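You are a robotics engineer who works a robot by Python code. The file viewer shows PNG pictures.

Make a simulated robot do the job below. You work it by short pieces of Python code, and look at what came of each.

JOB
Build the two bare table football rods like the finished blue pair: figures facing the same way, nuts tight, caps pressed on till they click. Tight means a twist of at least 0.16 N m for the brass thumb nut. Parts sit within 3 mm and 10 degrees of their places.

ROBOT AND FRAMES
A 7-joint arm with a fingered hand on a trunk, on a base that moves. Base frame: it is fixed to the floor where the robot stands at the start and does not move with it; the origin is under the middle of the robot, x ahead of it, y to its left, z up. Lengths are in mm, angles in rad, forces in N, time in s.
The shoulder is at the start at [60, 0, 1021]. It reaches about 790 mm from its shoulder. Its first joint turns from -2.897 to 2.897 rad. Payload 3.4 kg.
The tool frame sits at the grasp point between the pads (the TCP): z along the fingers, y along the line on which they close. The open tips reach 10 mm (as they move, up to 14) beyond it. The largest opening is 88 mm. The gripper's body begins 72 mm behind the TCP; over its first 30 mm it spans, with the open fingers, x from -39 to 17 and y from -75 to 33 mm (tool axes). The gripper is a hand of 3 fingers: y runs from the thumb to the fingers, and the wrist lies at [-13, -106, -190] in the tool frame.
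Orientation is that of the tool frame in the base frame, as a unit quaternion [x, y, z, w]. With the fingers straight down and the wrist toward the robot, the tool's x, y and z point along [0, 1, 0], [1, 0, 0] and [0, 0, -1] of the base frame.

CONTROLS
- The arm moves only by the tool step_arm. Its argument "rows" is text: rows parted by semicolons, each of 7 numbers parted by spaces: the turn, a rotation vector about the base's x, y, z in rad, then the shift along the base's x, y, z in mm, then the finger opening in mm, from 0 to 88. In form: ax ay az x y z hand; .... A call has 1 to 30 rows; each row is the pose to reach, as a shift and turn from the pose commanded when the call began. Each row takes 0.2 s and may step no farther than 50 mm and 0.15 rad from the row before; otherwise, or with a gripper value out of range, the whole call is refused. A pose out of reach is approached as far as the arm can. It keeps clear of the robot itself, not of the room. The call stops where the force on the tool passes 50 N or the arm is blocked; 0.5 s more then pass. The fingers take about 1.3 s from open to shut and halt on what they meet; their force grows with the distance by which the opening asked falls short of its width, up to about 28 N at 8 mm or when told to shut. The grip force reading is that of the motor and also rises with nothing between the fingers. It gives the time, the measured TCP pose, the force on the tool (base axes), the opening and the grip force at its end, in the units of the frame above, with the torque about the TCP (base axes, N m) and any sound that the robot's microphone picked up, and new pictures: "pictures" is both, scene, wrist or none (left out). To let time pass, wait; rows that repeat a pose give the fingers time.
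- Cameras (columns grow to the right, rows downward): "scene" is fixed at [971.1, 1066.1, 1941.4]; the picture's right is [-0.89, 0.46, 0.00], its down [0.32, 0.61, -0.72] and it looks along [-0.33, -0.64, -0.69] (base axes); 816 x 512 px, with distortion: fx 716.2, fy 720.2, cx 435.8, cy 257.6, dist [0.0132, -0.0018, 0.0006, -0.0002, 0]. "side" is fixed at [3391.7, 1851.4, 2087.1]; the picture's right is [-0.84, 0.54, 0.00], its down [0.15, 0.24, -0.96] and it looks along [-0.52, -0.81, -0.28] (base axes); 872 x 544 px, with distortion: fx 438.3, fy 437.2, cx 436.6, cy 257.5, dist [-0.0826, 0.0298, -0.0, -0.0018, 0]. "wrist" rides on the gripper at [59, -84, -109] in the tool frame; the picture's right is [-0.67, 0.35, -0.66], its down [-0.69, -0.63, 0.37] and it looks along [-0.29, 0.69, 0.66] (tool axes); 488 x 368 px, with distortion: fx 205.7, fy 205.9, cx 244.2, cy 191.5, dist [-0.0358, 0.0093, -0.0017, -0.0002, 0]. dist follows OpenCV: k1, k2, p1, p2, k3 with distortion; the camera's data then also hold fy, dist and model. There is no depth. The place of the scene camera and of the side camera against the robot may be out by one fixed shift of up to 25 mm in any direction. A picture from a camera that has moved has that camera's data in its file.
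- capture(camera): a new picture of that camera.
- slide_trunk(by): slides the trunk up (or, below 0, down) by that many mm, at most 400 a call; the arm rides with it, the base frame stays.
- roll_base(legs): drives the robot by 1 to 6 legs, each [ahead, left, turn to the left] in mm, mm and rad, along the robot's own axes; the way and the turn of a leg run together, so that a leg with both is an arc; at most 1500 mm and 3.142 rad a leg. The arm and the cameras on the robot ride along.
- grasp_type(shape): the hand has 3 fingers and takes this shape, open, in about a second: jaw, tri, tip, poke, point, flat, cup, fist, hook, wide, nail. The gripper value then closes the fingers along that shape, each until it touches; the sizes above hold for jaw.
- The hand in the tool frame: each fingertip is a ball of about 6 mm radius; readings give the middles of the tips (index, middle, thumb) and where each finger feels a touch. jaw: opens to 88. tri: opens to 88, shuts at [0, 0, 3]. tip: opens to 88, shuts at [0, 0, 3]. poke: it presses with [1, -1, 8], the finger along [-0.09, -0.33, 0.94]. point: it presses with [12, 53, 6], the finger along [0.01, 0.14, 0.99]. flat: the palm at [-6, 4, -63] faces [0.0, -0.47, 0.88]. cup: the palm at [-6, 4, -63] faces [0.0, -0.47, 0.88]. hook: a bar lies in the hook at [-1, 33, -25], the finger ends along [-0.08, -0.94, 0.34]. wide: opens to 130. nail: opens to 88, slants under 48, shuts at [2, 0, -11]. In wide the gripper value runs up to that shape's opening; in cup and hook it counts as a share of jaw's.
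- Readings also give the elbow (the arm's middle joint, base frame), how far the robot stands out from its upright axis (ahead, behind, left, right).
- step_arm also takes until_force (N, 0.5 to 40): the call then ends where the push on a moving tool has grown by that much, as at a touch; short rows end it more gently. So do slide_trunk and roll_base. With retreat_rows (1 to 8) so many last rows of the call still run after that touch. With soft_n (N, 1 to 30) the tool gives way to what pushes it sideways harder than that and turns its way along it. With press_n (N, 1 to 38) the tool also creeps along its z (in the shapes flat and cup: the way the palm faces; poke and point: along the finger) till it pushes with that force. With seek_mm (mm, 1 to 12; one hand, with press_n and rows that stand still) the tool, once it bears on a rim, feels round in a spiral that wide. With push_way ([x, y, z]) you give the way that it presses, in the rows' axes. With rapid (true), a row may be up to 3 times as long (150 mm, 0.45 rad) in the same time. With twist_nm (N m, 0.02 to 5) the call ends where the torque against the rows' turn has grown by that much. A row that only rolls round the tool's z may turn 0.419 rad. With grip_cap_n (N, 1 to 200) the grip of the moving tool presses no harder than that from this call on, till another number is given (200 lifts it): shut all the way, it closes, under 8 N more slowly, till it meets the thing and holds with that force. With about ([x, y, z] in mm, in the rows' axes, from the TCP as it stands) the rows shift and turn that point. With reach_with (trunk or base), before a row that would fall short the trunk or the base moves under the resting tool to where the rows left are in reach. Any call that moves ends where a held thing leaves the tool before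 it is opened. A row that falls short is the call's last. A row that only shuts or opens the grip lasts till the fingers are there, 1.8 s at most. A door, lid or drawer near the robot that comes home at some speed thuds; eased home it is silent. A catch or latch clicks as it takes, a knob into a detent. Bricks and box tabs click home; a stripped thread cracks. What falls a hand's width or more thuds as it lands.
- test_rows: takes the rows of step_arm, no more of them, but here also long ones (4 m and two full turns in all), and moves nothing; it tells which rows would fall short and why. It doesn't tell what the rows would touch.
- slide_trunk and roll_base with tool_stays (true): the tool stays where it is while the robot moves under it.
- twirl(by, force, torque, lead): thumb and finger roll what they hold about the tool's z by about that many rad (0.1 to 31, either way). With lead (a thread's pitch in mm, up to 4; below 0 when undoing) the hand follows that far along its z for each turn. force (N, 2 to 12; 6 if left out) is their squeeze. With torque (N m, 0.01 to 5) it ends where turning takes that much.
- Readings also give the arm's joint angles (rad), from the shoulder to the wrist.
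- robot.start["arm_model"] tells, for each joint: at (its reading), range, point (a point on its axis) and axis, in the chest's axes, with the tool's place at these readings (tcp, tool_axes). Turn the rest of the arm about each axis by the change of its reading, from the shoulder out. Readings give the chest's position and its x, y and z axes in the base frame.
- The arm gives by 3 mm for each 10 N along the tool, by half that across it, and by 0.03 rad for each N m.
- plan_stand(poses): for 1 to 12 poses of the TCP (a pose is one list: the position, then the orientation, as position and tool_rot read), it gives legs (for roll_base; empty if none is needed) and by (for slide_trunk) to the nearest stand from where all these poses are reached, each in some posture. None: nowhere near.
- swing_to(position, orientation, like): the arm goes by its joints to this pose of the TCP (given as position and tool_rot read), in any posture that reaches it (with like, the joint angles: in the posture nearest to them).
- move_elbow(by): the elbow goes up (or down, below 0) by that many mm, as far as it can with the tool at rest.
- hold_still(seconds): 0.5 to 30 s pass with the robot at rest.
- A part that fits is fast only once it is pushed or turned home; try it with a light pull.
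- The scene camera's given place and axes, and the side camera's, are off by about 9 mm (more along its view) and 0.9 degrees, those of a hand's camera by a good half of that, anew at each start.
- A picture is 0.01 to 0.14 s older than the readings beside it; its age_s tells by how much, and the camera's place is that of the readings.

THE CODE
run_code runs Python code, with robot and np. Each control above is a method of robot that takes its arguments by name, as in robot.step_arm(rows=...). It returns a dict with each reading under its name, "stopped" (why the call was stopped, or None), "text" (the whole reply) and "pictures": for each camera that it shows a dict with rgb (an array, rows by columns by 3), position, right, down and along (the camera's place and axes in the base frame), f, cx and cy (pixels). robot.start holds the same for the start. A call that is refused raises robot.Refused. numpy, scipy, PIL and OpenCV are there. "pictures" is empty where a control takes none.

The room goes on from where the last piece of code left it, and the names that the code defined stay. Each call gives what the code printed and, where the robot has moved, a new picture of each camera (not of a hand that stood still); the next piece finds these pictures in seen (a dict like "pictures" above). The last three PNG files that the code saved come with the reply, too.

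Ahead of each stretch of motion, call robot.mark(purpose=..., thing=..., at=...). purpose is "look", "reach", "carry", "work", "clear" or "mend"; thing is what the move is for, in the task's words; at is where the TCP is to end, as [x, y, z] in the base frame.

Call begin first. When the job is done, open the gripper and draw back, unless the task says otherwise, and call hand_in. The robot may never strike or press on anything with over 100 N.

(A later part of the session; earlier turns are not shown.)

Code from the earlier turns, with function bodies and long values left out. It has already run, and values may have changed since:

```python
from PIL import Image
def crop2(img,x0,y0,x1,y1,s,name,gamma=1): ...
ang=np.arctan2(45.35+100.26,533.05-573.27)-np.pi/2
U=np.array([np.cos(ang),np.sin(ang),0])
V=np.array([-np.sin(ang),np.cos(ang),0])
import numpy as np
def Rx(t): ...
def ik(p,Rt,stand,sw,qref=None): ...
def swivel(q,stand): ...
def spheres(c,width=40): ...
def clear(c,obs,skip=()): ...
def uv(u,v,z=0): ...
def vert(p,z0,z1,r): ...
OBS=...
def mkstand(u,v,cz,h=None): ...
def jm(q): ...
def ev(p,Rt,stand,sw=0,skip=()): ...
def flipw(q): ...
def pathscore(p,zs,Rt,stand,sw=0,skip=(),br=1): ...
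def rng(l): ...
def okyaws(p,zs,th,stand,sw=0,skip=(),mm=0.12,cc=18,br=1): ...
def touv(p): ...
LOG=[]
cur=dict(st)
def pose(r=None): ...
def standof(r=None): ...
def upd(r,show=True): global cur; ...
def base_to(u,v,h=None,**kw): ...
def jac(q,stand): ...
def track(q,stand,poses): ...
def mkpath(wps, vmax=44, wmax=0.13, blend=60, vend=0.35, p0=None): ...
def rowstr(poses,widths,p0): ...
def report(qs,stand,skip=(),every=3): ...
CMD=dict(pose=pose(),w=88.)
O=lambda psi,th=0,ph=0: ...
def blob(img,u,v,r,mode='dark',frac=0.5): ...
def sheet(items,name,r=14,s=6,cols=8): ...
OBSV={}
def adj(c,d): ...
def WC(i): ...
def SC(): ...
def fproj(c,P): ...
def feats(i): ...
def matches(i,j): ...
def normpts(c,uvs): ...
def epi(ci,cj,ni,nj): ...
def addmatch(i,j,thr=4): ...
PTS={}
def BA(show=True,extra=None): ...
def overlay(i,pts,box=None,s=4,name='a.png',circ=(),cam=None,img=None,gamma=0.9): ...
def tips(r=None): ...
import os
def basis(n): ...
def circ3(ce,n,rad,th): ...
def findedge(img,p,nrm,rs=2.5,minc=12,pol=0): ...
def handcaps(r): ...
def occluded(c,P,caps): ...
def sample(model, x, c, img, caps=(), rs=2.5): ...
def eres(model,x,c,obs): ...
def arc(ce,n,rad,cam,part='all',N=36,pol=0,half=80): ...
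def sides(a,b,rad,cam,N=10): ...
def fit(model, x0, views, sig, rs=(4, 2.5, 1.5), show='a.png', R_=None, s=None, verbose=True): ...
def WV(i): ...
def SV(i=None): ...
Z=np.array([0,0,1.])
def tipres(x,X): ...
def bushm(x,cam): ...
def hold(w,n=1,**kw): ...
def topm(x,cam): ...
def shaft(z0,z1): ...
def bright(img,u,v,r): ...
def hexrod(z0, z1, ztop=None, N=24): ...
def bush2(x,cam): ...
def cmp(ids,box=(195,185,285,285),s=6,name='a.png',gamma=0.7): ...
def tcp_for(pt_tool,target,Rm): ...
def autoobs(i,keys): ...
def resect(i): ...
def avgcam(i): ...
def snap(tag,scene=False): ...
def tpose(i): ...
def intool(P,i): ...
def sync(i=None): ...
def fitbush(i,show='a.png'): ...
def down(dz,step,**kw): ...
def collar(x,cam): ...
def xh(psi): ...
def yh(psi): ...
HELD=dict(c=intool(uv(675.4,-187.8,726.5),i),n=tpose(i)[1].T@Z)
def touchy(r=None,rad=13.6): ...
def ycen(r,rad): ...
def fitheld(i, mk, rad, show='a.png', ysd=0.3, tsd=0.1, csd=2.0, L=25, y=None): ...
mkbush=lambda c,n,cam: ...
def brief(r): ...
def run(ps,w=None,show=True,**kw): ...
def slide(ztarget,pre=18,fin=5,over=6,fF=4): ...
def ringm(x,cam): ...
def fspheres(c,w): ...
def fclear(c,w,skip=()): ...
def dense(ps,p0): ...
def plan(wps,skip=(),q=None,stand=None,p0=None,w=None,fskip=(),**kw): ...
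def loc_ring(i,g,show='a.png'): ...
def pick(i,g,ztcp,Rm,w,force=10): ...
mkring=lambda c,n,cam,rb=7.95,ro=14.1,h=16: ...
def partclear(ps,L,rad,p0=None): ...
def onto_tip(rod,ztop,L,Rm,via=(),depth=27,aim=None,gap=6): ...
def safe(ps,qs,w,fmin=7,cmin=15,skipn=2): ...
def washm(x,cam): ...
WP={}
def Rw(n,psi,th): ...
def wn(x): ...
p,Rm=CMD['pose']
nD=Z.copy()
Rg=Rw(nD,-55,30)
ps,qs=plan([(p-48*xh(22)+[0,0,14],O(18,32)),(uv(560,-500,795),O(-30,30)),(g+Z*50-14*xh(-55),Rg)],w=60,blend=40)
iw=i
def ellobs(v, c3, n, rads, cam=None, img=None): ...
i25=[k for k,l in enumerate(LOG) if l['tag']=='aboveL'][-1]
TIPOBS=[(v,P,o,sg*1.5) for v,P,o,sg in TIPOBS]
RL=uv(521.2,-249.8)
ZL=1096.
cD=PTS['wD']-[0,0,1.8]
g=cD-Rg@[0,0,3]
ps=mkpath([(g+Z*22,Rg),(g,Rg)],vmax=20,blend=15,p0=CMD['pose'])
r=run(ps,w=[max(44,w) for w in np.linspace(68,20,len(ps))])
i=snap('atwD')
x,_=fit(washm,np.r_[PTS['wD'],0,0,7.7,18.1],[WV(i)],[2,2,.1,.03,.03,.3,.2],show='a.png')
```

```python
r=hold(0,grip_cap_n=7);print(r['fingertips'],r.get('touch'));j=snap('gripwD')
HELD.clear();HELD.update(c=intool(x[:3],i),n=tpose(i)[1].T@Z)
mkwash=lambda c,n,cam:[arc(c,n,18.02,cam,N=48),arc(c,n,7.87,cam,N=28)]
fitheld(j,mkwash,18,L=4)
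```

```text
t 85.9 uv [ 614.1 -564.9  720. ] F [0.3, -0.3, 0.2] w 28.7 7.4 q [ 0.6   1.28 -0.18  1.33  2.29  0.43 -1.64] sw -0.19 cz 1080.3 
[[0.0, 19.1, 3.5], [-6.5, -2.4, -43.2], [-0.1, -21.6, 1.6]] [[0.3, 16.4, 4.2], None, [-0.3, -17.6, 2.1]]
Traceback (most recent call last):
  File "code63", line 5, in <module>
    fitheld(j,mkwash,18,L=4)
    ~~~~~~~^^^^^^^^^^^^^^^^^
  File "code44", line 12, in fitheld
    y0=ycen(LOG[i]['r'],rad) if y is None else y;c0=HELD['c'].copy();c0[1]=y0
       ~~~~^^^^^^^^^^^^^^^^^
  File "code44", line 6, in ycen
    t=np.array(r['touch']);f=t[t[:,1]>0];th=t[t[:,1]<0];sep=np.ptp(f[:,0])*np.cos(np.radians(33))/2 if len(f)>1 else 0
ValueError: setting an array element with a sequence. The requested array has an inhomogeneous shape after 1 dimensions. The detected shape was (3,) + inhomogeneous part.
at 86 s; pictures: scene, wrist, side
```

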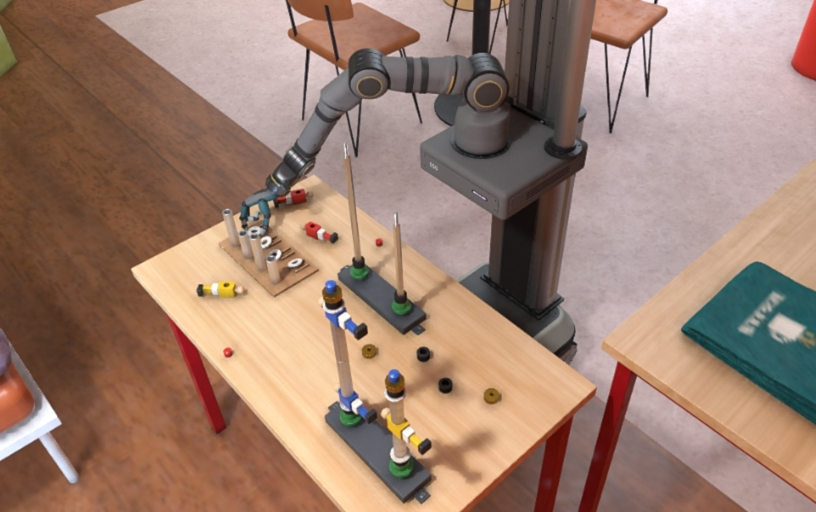

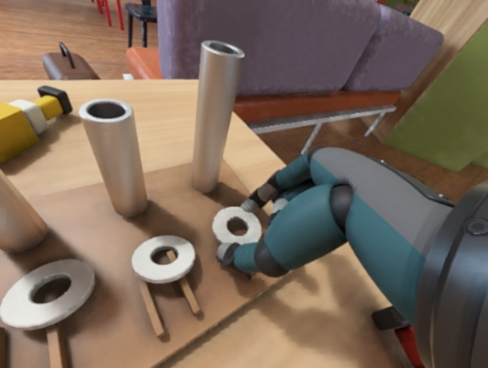

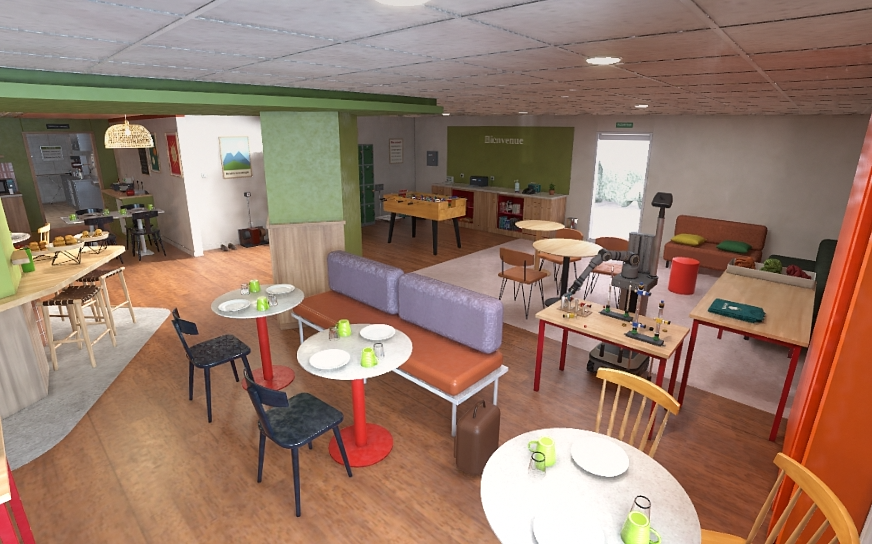

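```python
def ycen(r,rad):
    t=np.array([a for a in r['touch'] if a is not None]);f=t[t[:,1]>0];th=t[t[:,1]<0];sep=np.ptp(f[:,0])*np.cos(np.radians(33))/2 if len(f)>1 else 0
    return (f[:,1].mean()+(rad-np.sqrt(rad**2-sep**2))+th[:,1].mean())/2
fitheld(j,mkwash,18,L=4,show=None)
robot.mark(purpose='carry',thing='white washer onto the long rod',at=[RL[0],RL[1],778])
sync(j);p,Rm=CMD['pose']
r=run([(p+Z*8,Rm),(p+Z*20,Rm),(p+Z*34,Rm)]);i=snap('liftwD');print(r['fingertips'],r.get('touch'));fitheld(i,mkwash,18,L=4)
```

```text
ytouch -0.6 top [ 613.9 -564.   718.8] bottom [ 613.8 -564.1  714.8] tool [ 1.11 -0.6   2.09] lean [32.   0.9] tcp [ 612.6 -565.7  720.1]
t 87.1 uv [ 612.4 -565.4  753.3] F [-0.2, 0.0, 0.1] w 28.6 6.3 q [ 0.6   1.17 -0.17  1.42  2.22  0.41 -1.59] sw -0.17 cz 1080.3 
[[0.3, 19.6, 4.5], [-7.4, -1.8, -49.0], [-0.1, -21.6, 1.6]] [[0.0, 17.2, 3.6], None, [-1.1, -17.9, 2.0]]
ytouch -0.35 top [ 613.5 -564.2  751.1] bottom [ 613.4 -564.2  747.1] tool [ 0.82 -0.34  2.67] lean [31.2  1.1] tcp [ 612.  -565.6  753. ]
at 87 s; pictures: scene, wrist, side, a.png
```

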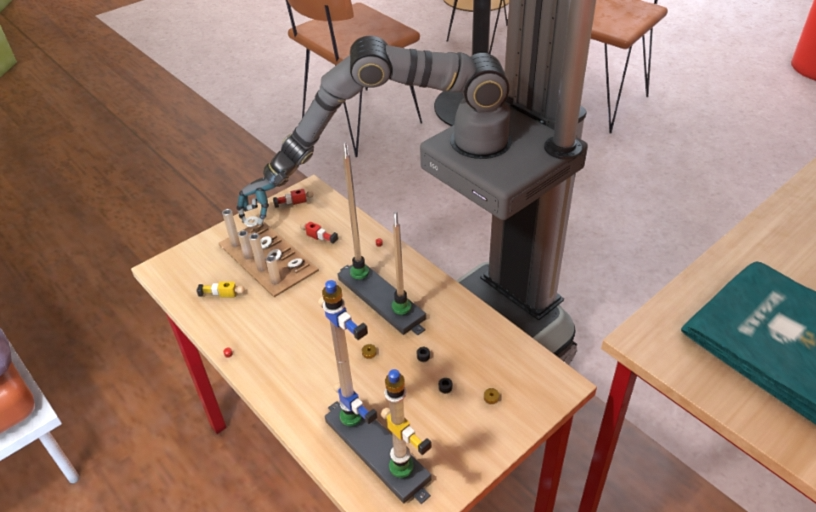

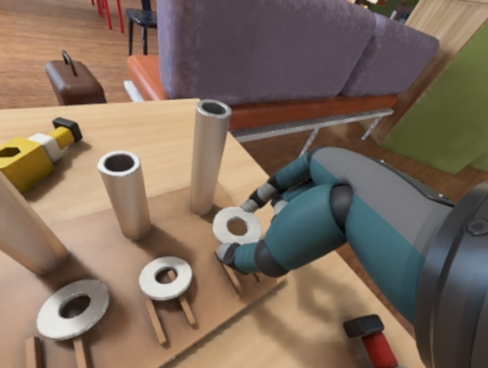

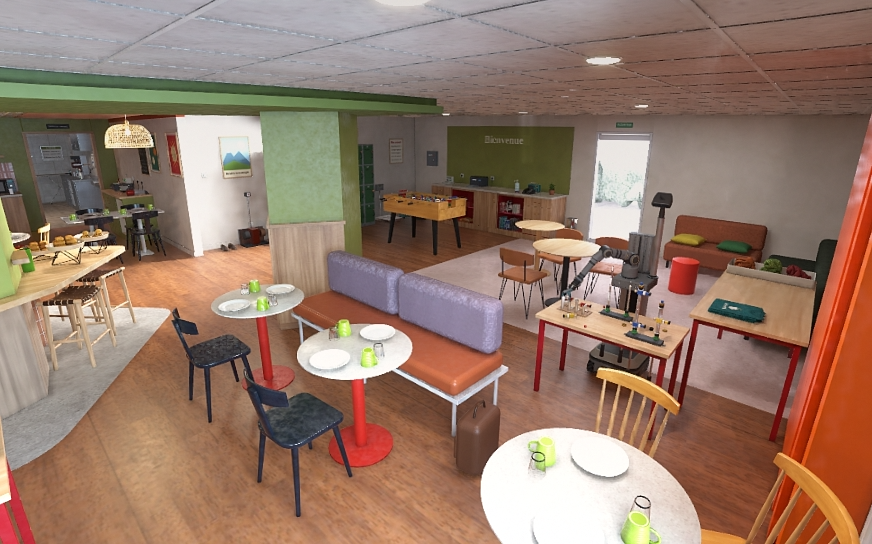

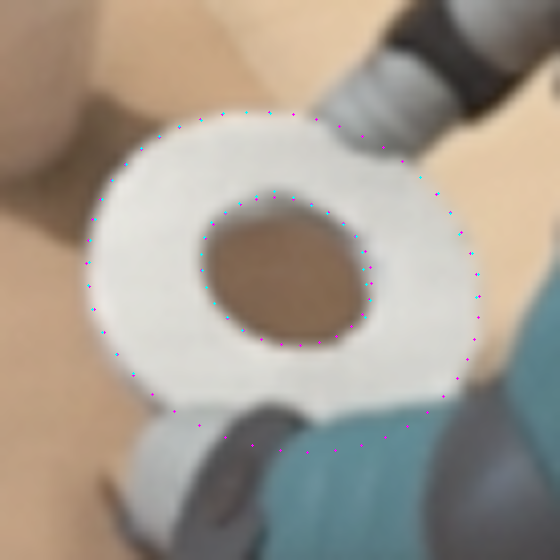

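```python
sync(i);p,Rm=CMD['pose'];Rt=O(20,31);a=tcp_for(HELD['c'],RL+[0,0,ZL+22],Rt)
ps,qs=plan([(p+Z*50-25*U,Rm),(uv(545,-340,1110),O(8,31)),(a+Z*14-8*V,Rt),(a,Rt)],w=30,blend=45);partclear(ps,4,18)
r=run(ps);i=snap('aboveL');print(r['fingertips'],r.get('touch'));fitheld(i,mkwash,18,L=4)
```

```text
rows 14 minclear (73, 'tD', 'hand') at 0 jm 0.66 at 0 min|q6| 0.42 end q [ 0.36  0.08 -0.07  1.8   0.87  1.23 -0.89] sw -0.01 maxdq 0.21
   fingers (17, 'L') at 13 [32, 44, 61, 90, 123, 146, 163, 140, 116, 93, 64, 36, 27, 17]
   part [36, 51, 67, 97, 118, 146, 160, 134, 108, 82, 50, 23, 26, 15] min 15
t 91.1 uv [ 523.2 -249.6 1119.1] F [0.0, 0.7, -0.9] w 26.9 6.9 q [ 0.38  0.08 -0.04  1.8   0.86  1.22 -0.88] sw -0.0 cz 1080.3 
[[0.8, 18.8, 2.4], [-7.4, -1.8, -49.0], [0.0, -21.6, 2.6]] [[1.2, 16.0, 4.0], None, [0.0, -18.1, 3.0]]
ytouch -1.05 top [ 520.8 -249.4 1117.7] bottom [ 520.7 -248.9 1113.7] tool [ 0.59 -1.03  2.03] lean [24.6 -0.4] tcp [ 522.3 -250.5 1119.2]
at 91 s; pictures: scene, wrist, side, a.png
```

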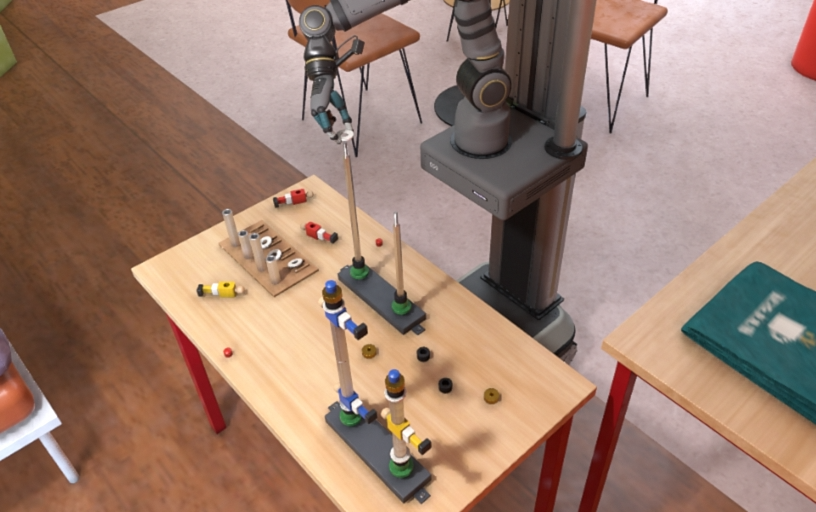

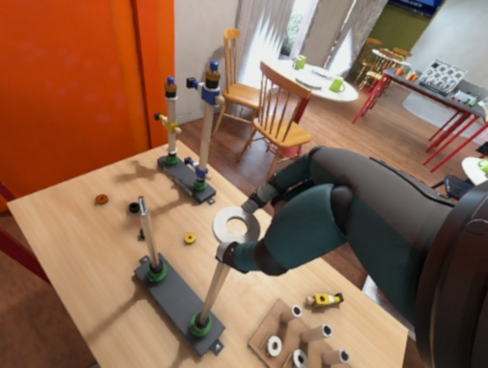

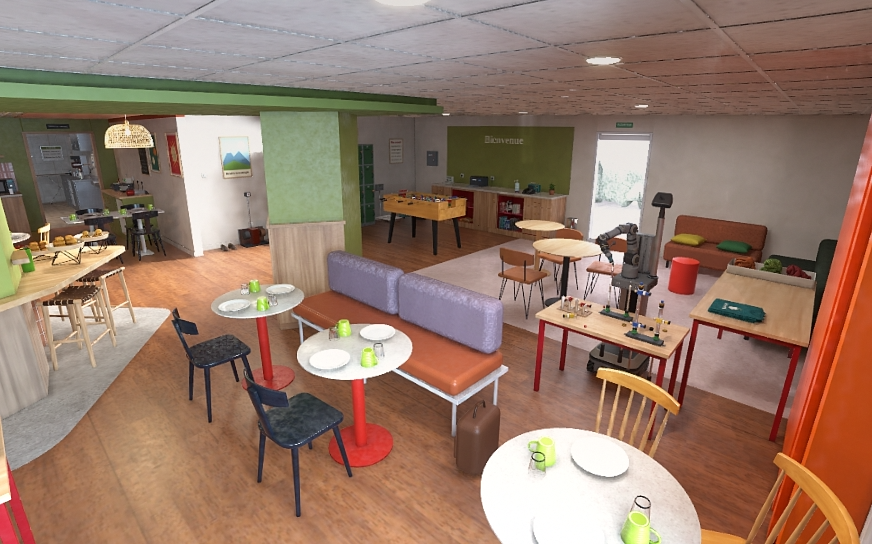

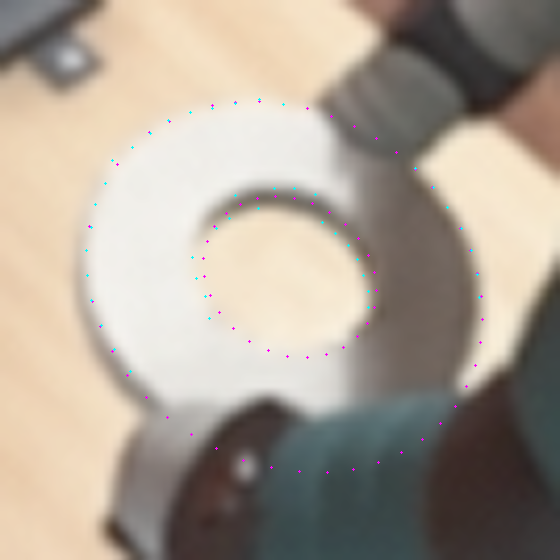

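```python
sync(i);r=onto_tip(RL,ZL,4,O(20,30),aim=2,depth=25)
r=down(20,5,until_force=4,soft_n=1.5);i=snap('wshoulder');brief(r);fitheld(i,mkwash,18,L=4)
```

```text
rows 4 minclear (37, 'L', 'hand') at 3 jm 0.67 at 3 min|q6| 1.13 end q [ 0.38  0.12 -0.04  1.89  0.9   1.13 -1.  ] sw -0.01 maxdq 0.03
t 92.3 uv [ 522.4 -251.1 1075.7] F [0.1, 0.0, 0.0] w 26.9 7.0 q [ 0.38  0.12 -0.04  1.89  0.91  1.13 -1.  ] sw -0.01 cz 1080.3 
t 93.7 uv [ 523.  -251.3 1054.8] F [-1.0, -0.3, 0.0] w 26.9 7.2 q [ 0.38  0.15 -0.04  1.93  0.93  1.09 -1.06] sw -0.01 cz 1080.3 
   stop: - | sound: [] tips [[0.8, 18.8, 2.4], [-7.4, -1.8, -49.0], [0.0, -21.6, 2.6]] touch [[-0.1, 15.5, 3.9], None, [-0.1, -18.0, 2.7]]
ytouch -1.25 top [ 520.7 -250.9 1054.4] bottom [ 520.6 -250.5 1050.4] tool [ 1.01 -1.23  1.43] lean [24.6  0.8] tcp [ 522.4 -252.  1055.1]
at 94 s; pictures: scene, wrist, side, a.png
```

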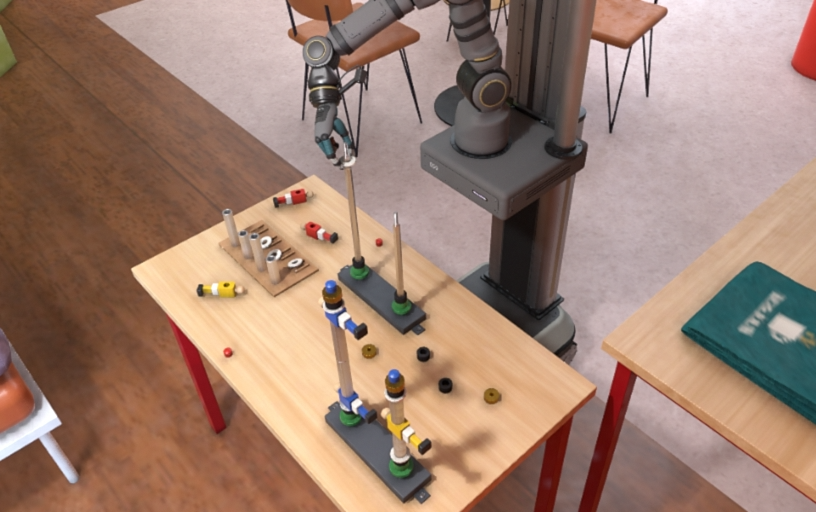

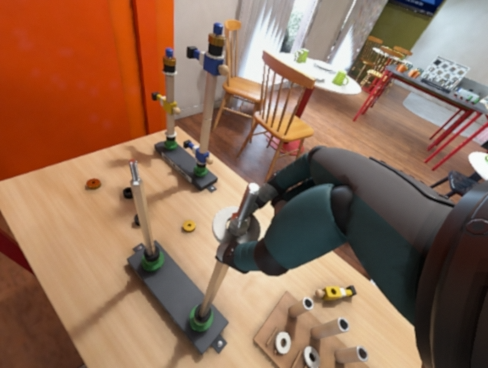

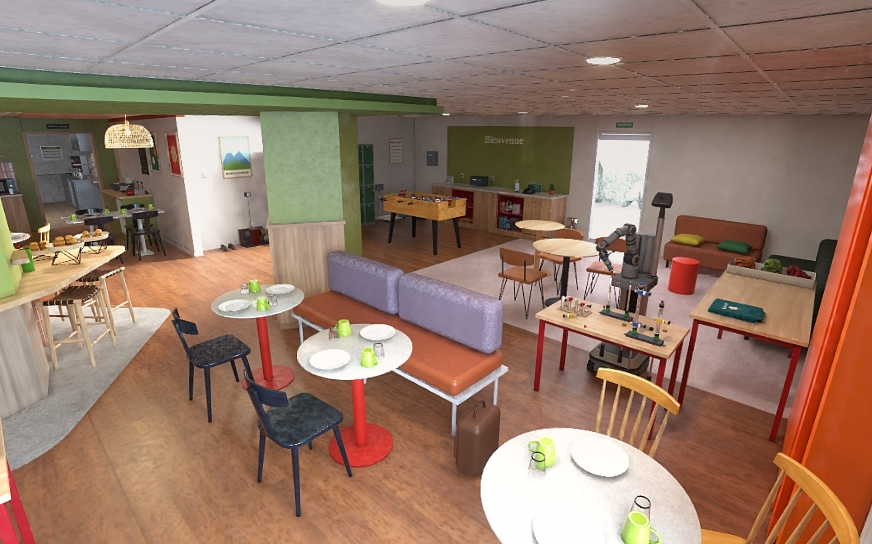

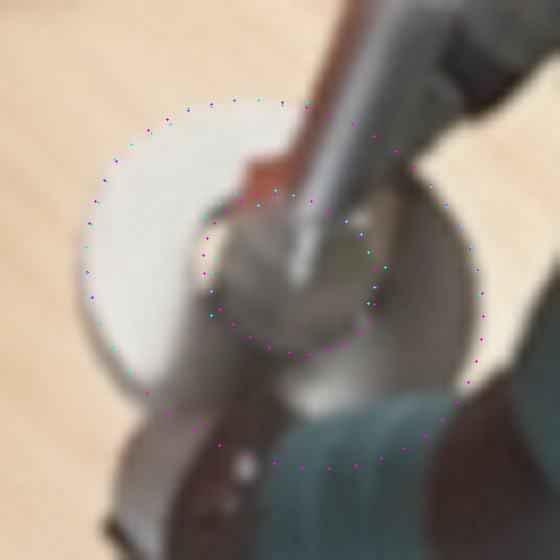

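```python
def slide2(ztarget,fin=5,over=5,fF=3,soft=2):
    p,Rm=CMD['pose'];dz=pose()[0][2]-(ztarget+fin)
    if dz>1:
        ps=mkpath([(p-[0,0,dz],Rm)],vmax=32,p0=CMD['pose']);qs=track(np.array(cur['joint angles']),standof(),ps);c_,m_=report(qs,standof())
        assert c_>8 and m_>0.03
        r=run(ps,soft_n=soft)
        if r['stopped']:return r
    return down(pose()[0][2]-ztarget+over,4,until_force=fF,soft_n=soft)
r=slide2(779.5,soft=1.5);i=snap('seat w L',True);brief(r)
crop2(LOG[2]['w']['rgb'],0,185,110,255,12,'a.png',0.9)
crop2(LOG[2]['w']['rgb'],75,255,175,335,12,'b.png',0.9)
crop2(LOG[i]['w']['rgb'],185,160,305,300,8,'c.png',0.8)
```

```text
rows 10 minclear (15, 'L', 'hand') at 1 jm 0.53 at 4 min|q6| 0.75 end q [ 0.48  0.87  0.06  1.92  1.4   0.75 -1.87] sw 0.05 maxdq 0.1
t 96.2 uv [ 523.3 -251.   784.8] F [-0.1, -0.6, 0.3] w 26.6 7.1 q [ 0.49  0.87  0.08  1.92  1.38  0.75 -1.86] sw 0.06 cz 1080.3 
t 97.5 uv [ 522.8 -251.8  777.5] F [-0.9, -1.5, -0.9] w 25.9 6.7 q [ 0.5   0.9   0.08  1.9   1.39  0.75 -1.88] sw 0.07 cz 1081.5 | STOP stopped in row 3: the force on the tool changed by as much as was asked; the commanded pos
   stop: stopped in row 3: the force on the tool  | sound: [] tips [[1.3, 14.8, 2.4], [-7.4, -1.8, -49.0], [-0.6, -21.4, 2.6]] touch [[-0.5, 11.8, 3.0], None, [0.9, -17.8, 1.0]]
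at 97 s; pictures: scene, wrist, side, a.png, b.png, c.png
```

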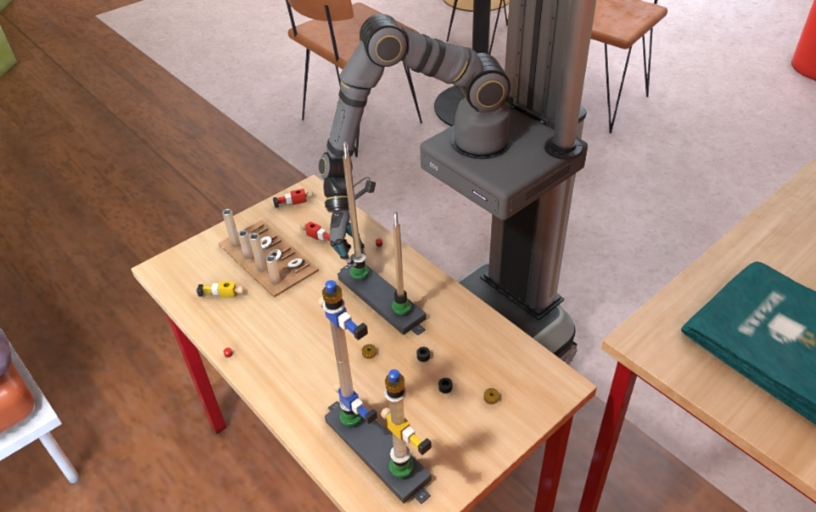

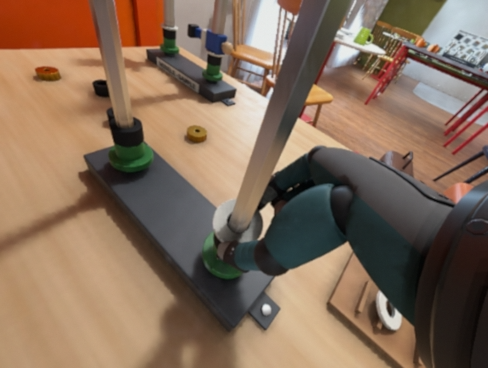

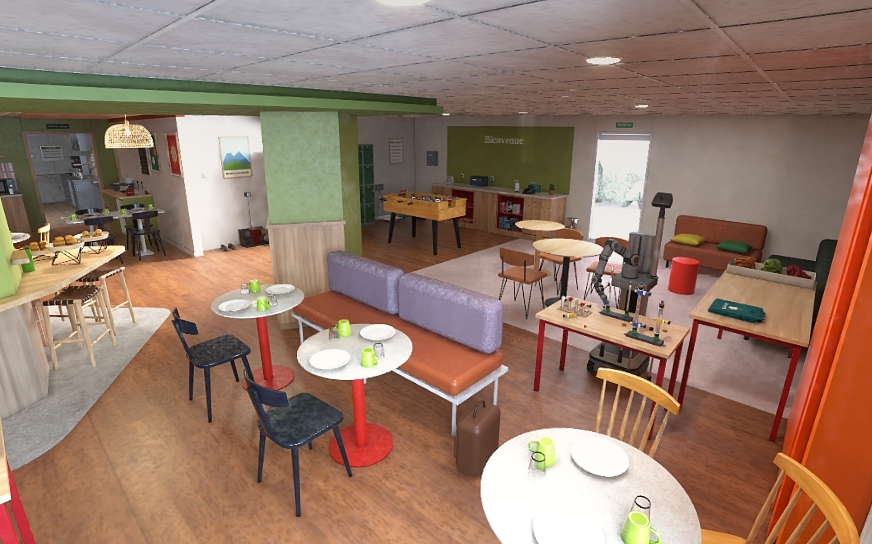

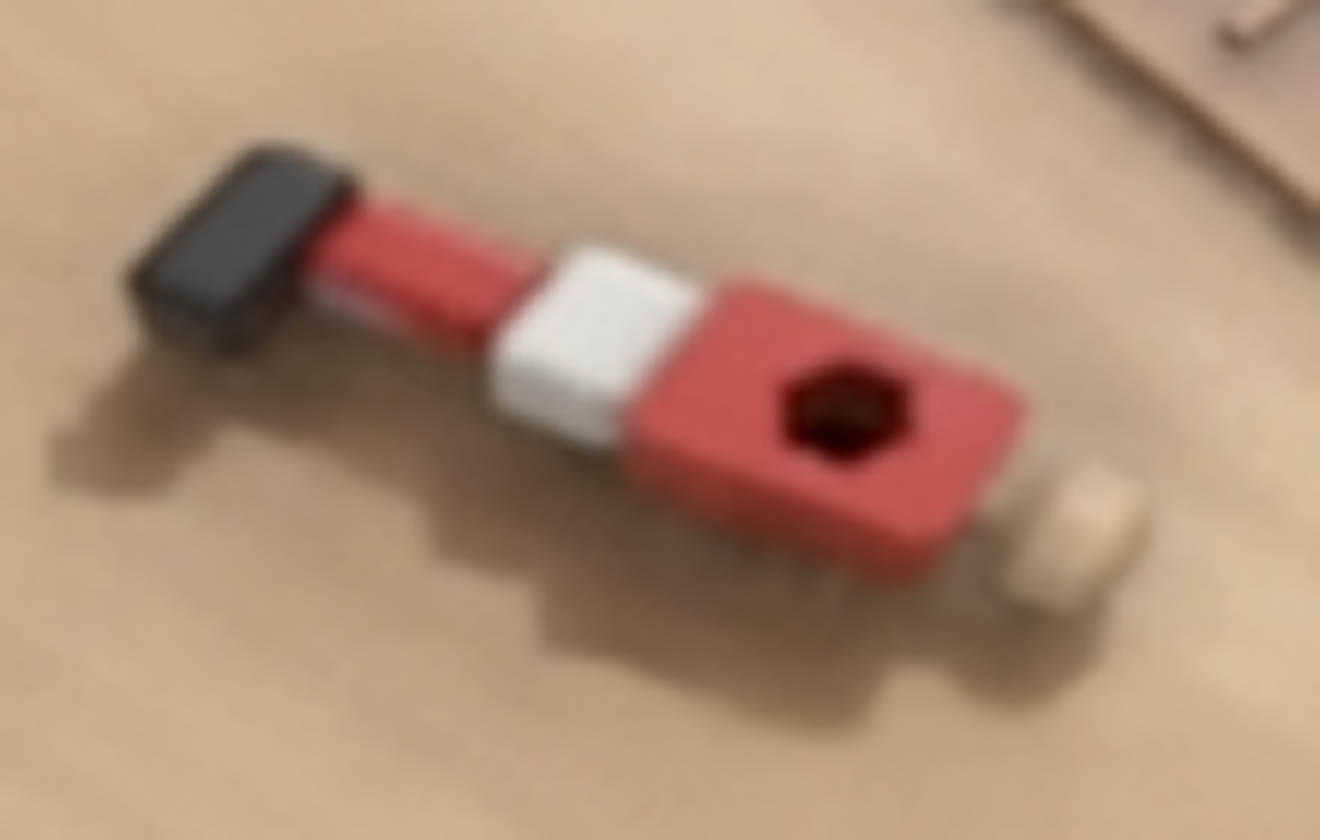

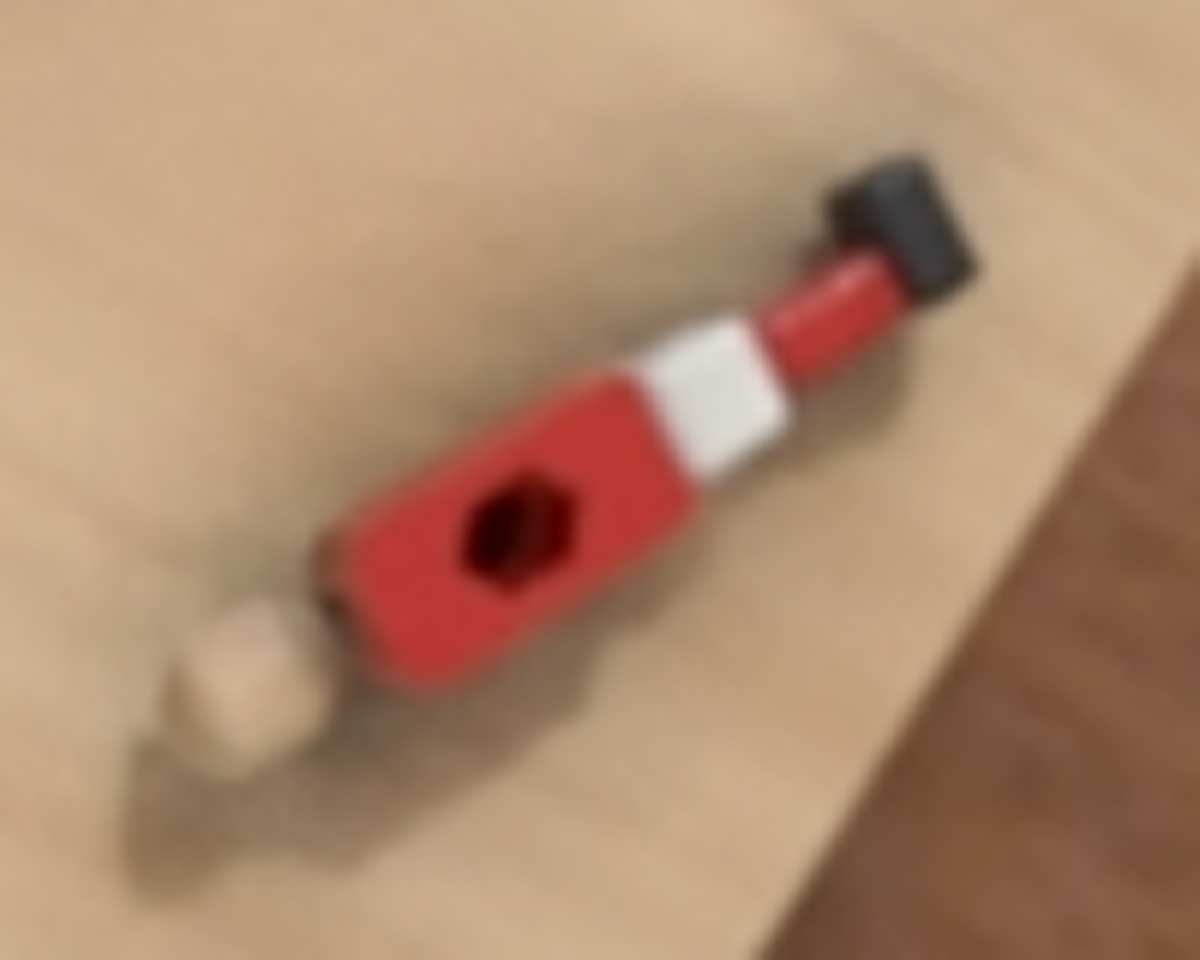

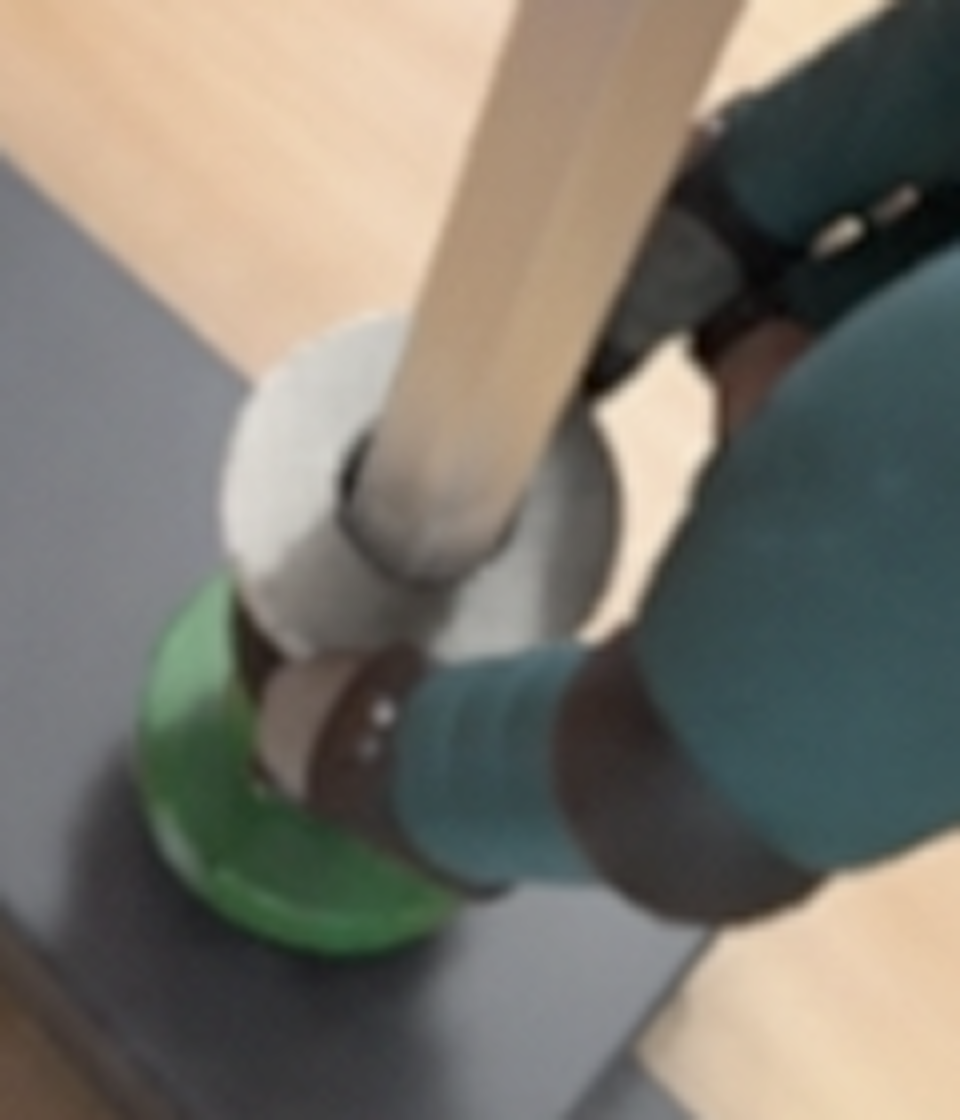

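```python
def seg(a,b,N=6,m=0.15):
    t=np.linspace(m,1-m,N);d=(b-a)/np.linalg.norm(b-a);return (a+np.outer(t,b-a),np.tile(d,(N,1)),0)
def boxedges(o,F,lo,hi,cam,N=6,sil=False,ref=None):
    # F columns: axes; lo,hi: extents; the set of edges is chosen from ref (camera in the box frame)
    cl=(cam-o)@F if ref is None else ref;out=[]
    for k in range(3):
        i,j=[a for a in range(3) if a!=k]
        for si in (0,1):
            for sj in (0,1):
                vi=(cl[i]>0)==bool(si) and abs(cl[i])>VIS;vj=(cl[j]>0)==bool(sj) and abs(cl[j])>VIS
                if (vi!=vj) if sil else (vi or vj):
                    a=np.zeros(3);a[i]=(lo,hi)[si][i];a[j]=(lo,hi)[sj][j];b=a.copy();a[k]=lo[k];b[k]=hi[k];out.append(seg(o+F@a,o+F@b,N))
    return out
VIS=25
def figF(yaw,n=Z):
    a=np.array([np.cos(yaw),np.sin(yaw),0]);a=a-Z*(a@n)/n[2];a/=np.linalg.norm(a);return np.array([a,np.cross(n,a),n]).T
def hexedges(o,F,rc,N=3):
    c=[o+F@[rc*np.cos(k*np.pi/3),rc*np.sin(k*np.pi/3),0] for k in range(7)];return [seg(c[k],c[k+1],N,0.25) for k in range(6)]
def figmodel(o0,F0,hexx=True,foot=True):
    def m(x,cam):
        o=x[:3];F=figF(x[3]);ref=(cam-o0)@F0
        out=boxedges(o,F,[x[4],-x[6],-x[7]],[x[5],x[6],0],cam,ref=ref,sil=True)
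        if hexx:out+=hexedges(o,F,x[8])
        if foot:out+=boxedges(o,F,[x[9],x[11]-x[12],x[13]],[x[10],x[11]+x[12],x[14]],cam,N=4,ref=ref-[65,0,-15],sil=True)
        return out
    return m
d0=[-17,23,13,30,7.8,60,72,0,13,-26,-4]
FG={}
for k,yaw,vs in [('r1',111,[2,0,1]),('r2',-20,[2]),('y',-39,[3,24,2])]:
    x0=np.r_[PTS[k],np.radians(yaw)+ang,d0];m=figmodel(PTS[k],figF(x0[3]))
    x,_=fit(m,x0,[WV(v) for v in vs]+[SV()],[1,1,1,.1,3,3,2,2,.5,4,4,3,3,3,3],show=k+'.png',verbose=False);FG[k]=x;print(k,touv(x[:3]),round(np.degrees(x[3]-ang),1),x[4:].round(1))
```

```text
r1 [ 501.7 -466.   730.6] 105.5 [-16.8  20.    9.1  30.1   7.4  58.6  67.8   4.3  10.  -25.   -5.3]
r2 [ 448.  -603.2  732.7] -27.4 [-18.5  18.9  10.3  31.3   7.5  65.7  65.8   8.   10.3 -25.5   0.2]
y [ 769.  -435.7  731. ] -43.4 [-15.6  19.8  10.6  32.2   7.1  58.5  67.4   2.3   9.9 -25.3  -4.8]
at 97 s; pictures: r1.png, r2.png, y.png
```

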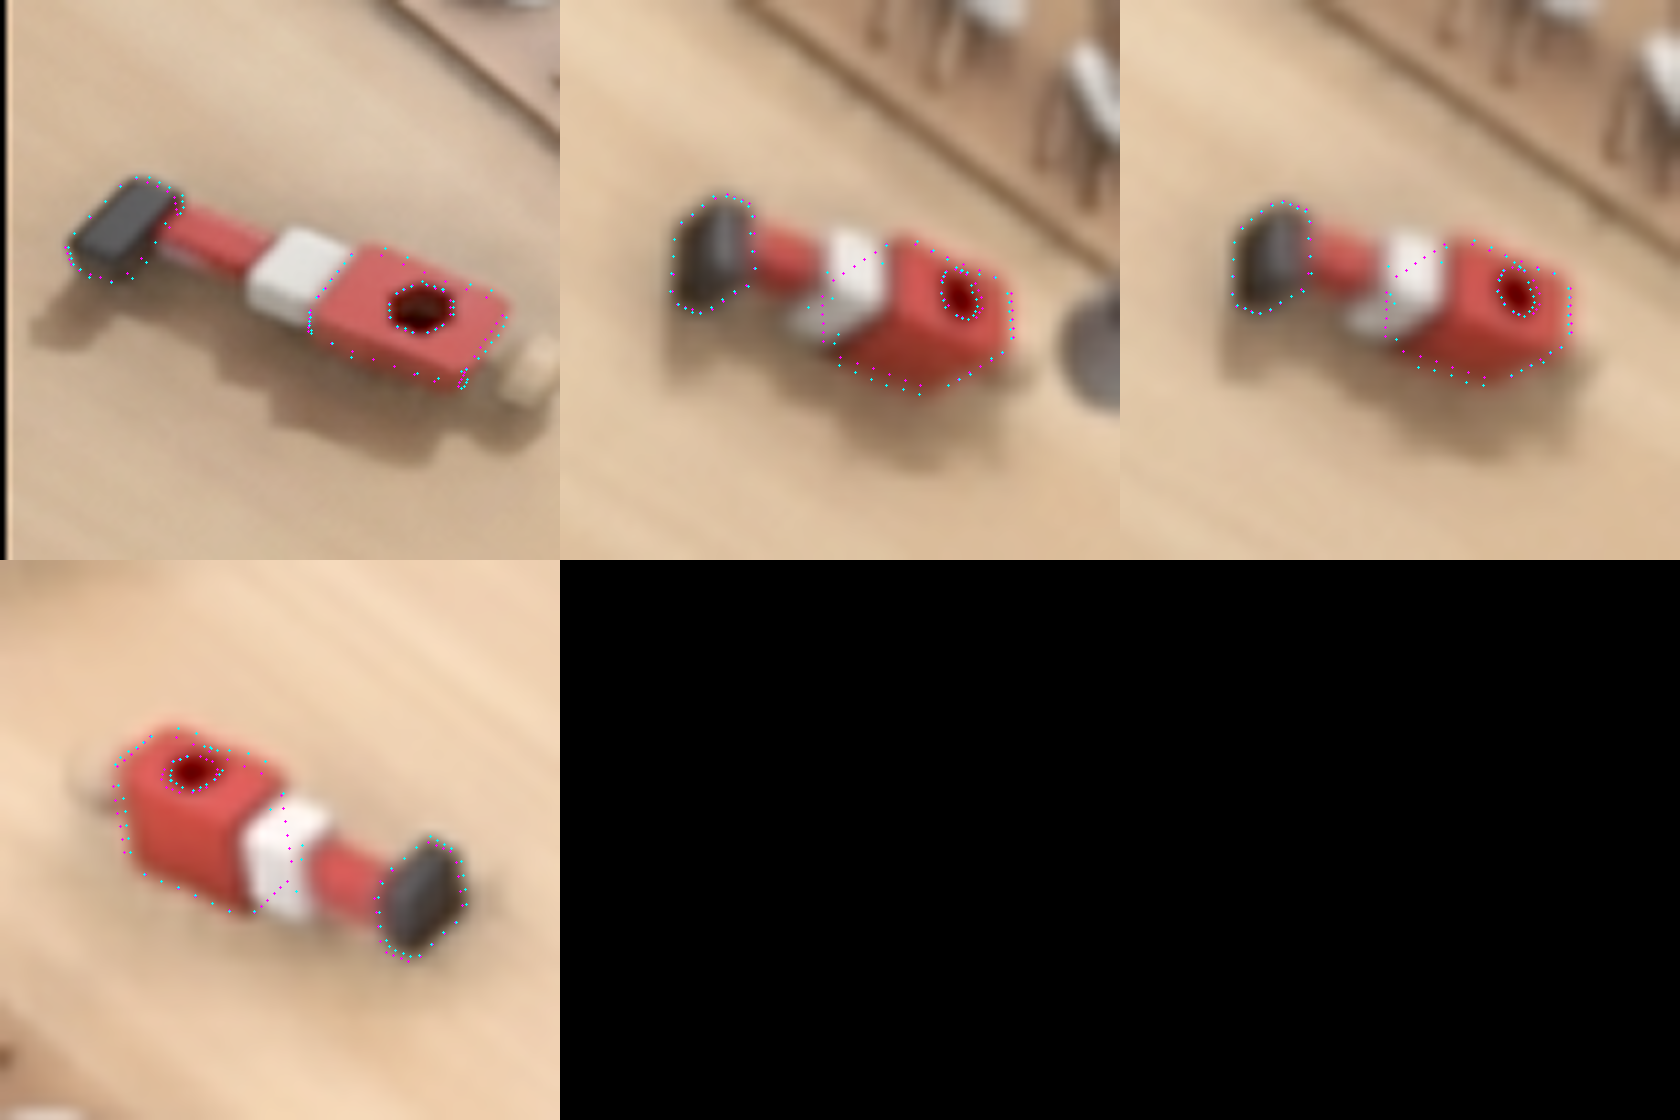

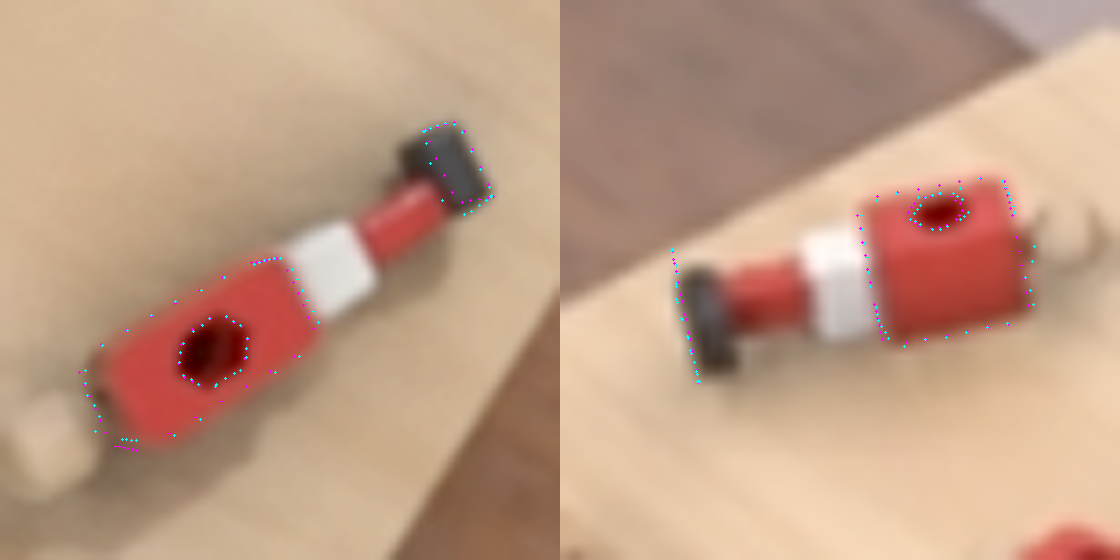

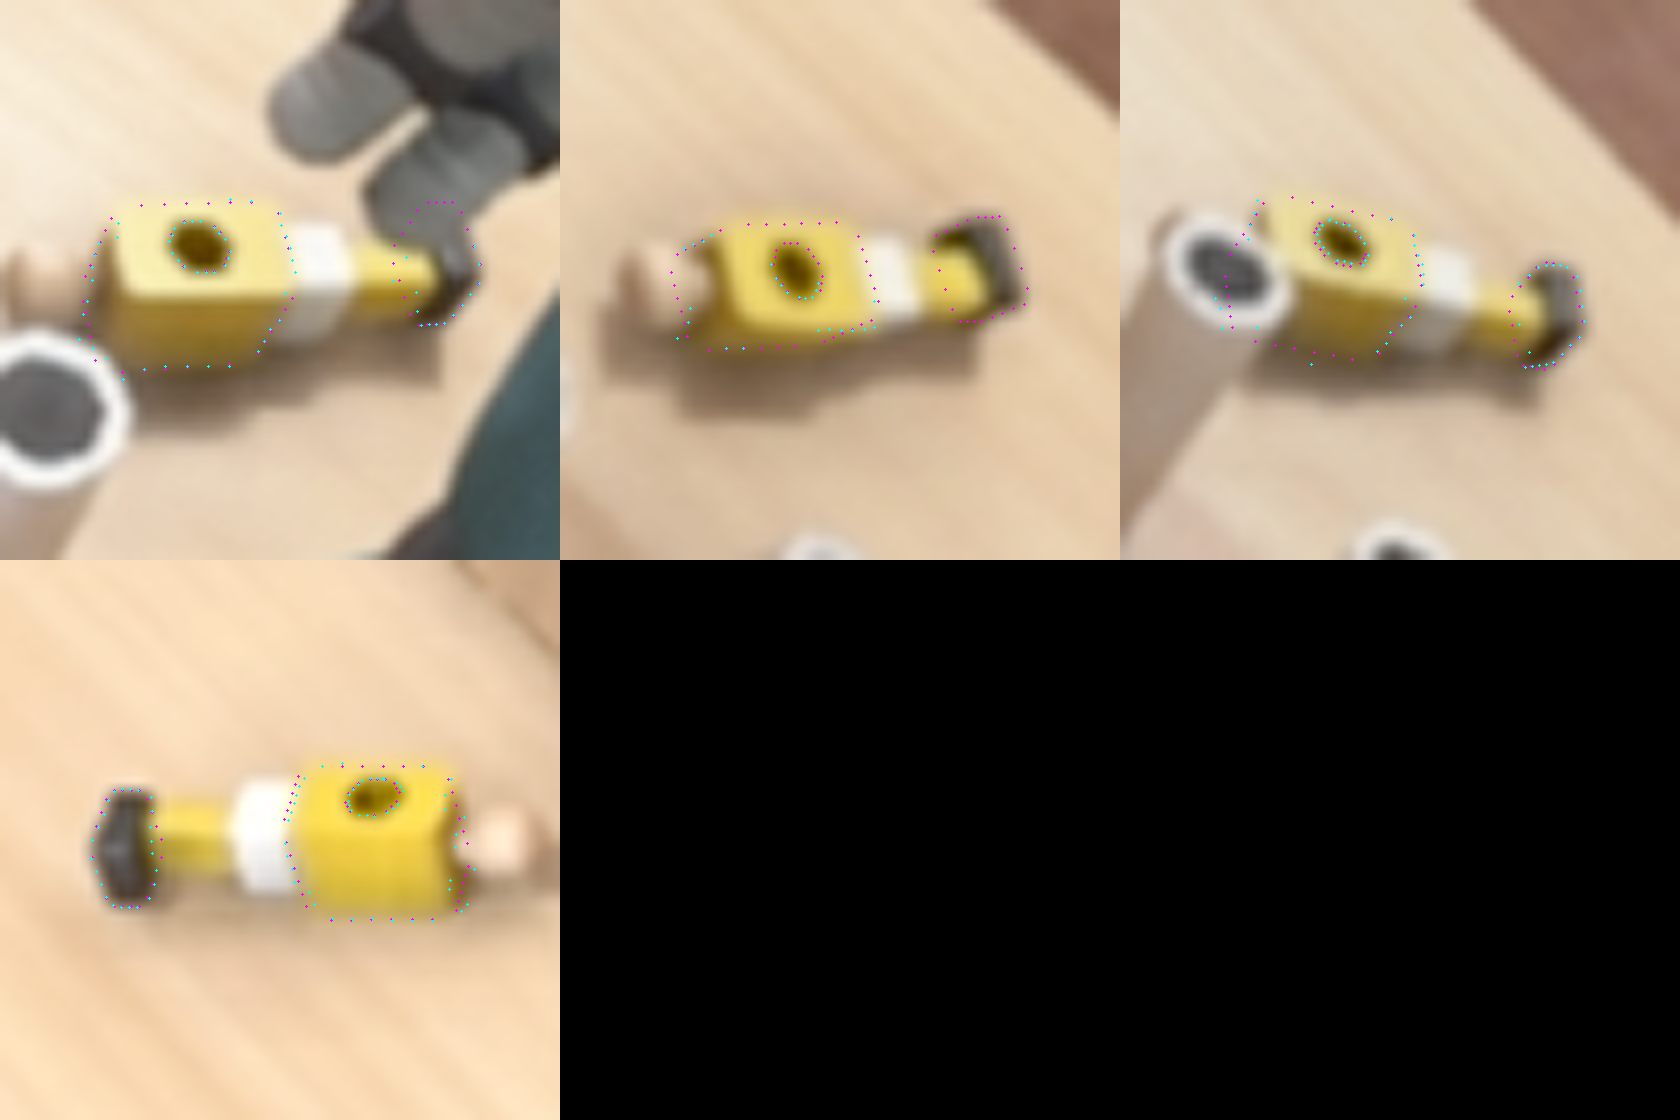

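```python
def axisfit(p0,z0,z1,vs,rad=11):
    m=lambda x,cam:sides(np.r_[x[:2],z0],np.r_[x[:2],z1],x[2],cam,N=16)
    x,_=fit(m,np.r_[p0[:2],rad],[WV(v) for v in vs]+[SV()],[6,6,1],rs=(4,2.5,1.5),show=None);return x
FL=axisfit(uv(788,54),830,990,[15,16,24,7]);FS=axisfit(uv(786,202),790,840,[15,16,24,11]);print(touv(np.r_[FL[:2],0]),FL[2],touv(np.r_[FS[:2],0]),FS[2])
ims=[]
for k,xy,z,vs in [('FLup',FL,1049,[15,16,24]),('FLlo',FL,809,[15,16,17,25]),('FSy',FS,884,[15,16,24,11])]:
    o=np.r_[xy[:2],z];x0=np.r_[o,np.pi/2+ang,[-16,20,10.5,30,7.8,58.5,67.5,0,10,-25,-5]];m=figmodel(o,figF(x0[3]),hexx=False)
    x,_=fit(m,x0,[WV(v) for v in vs[:2]]+[SV()],[.5,.5,3,.05,.5,.5,.5,.5,.5,.5,.5,5,.5,.5,.5],show='t.png',verbose=False);print(k,touv(x[:3]),round(np.degrees(x[3]-ang),1),x[4:].round(1));ims.append(np.array(Image.open('t.png')))
Image.fromarray(np.vstack(ims)).save('a.png');os.remove('t.png')
```

```text
fit rms [0.48, 0.35, 0.21, 1.1, 0.16] sd [0.21 0.39 0.09]
 fit rms [0.69, 0.33, 0.24, 0.19, 0.82] sd [0.35 0.8  0.12]
[784.7  49.4   0. ] 11.388668770830533 [784.  198.4   0. ] 11.909675610452634
FLup [ 783.5   47.9 1048.7] 89.6 [-16.2  20.   10.5  29.7   7.8  56.7  67.9   4.5  10.3 -23.7  -4.8]
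FLlo [782.4  47.2 810.3] 89.6 [-15.9  19.4  10.8  33.    7.8  58.4  67.7   4.4   9.8 -24.8  -5. ]
FSy [784.4 197.6 883.8] 89.9 [-15.8  19.1  11.4  30.2   7.8  57.   67.4   4.1  10.3 -23.6  -4.8]
at 97 s; pictures: a.png
```

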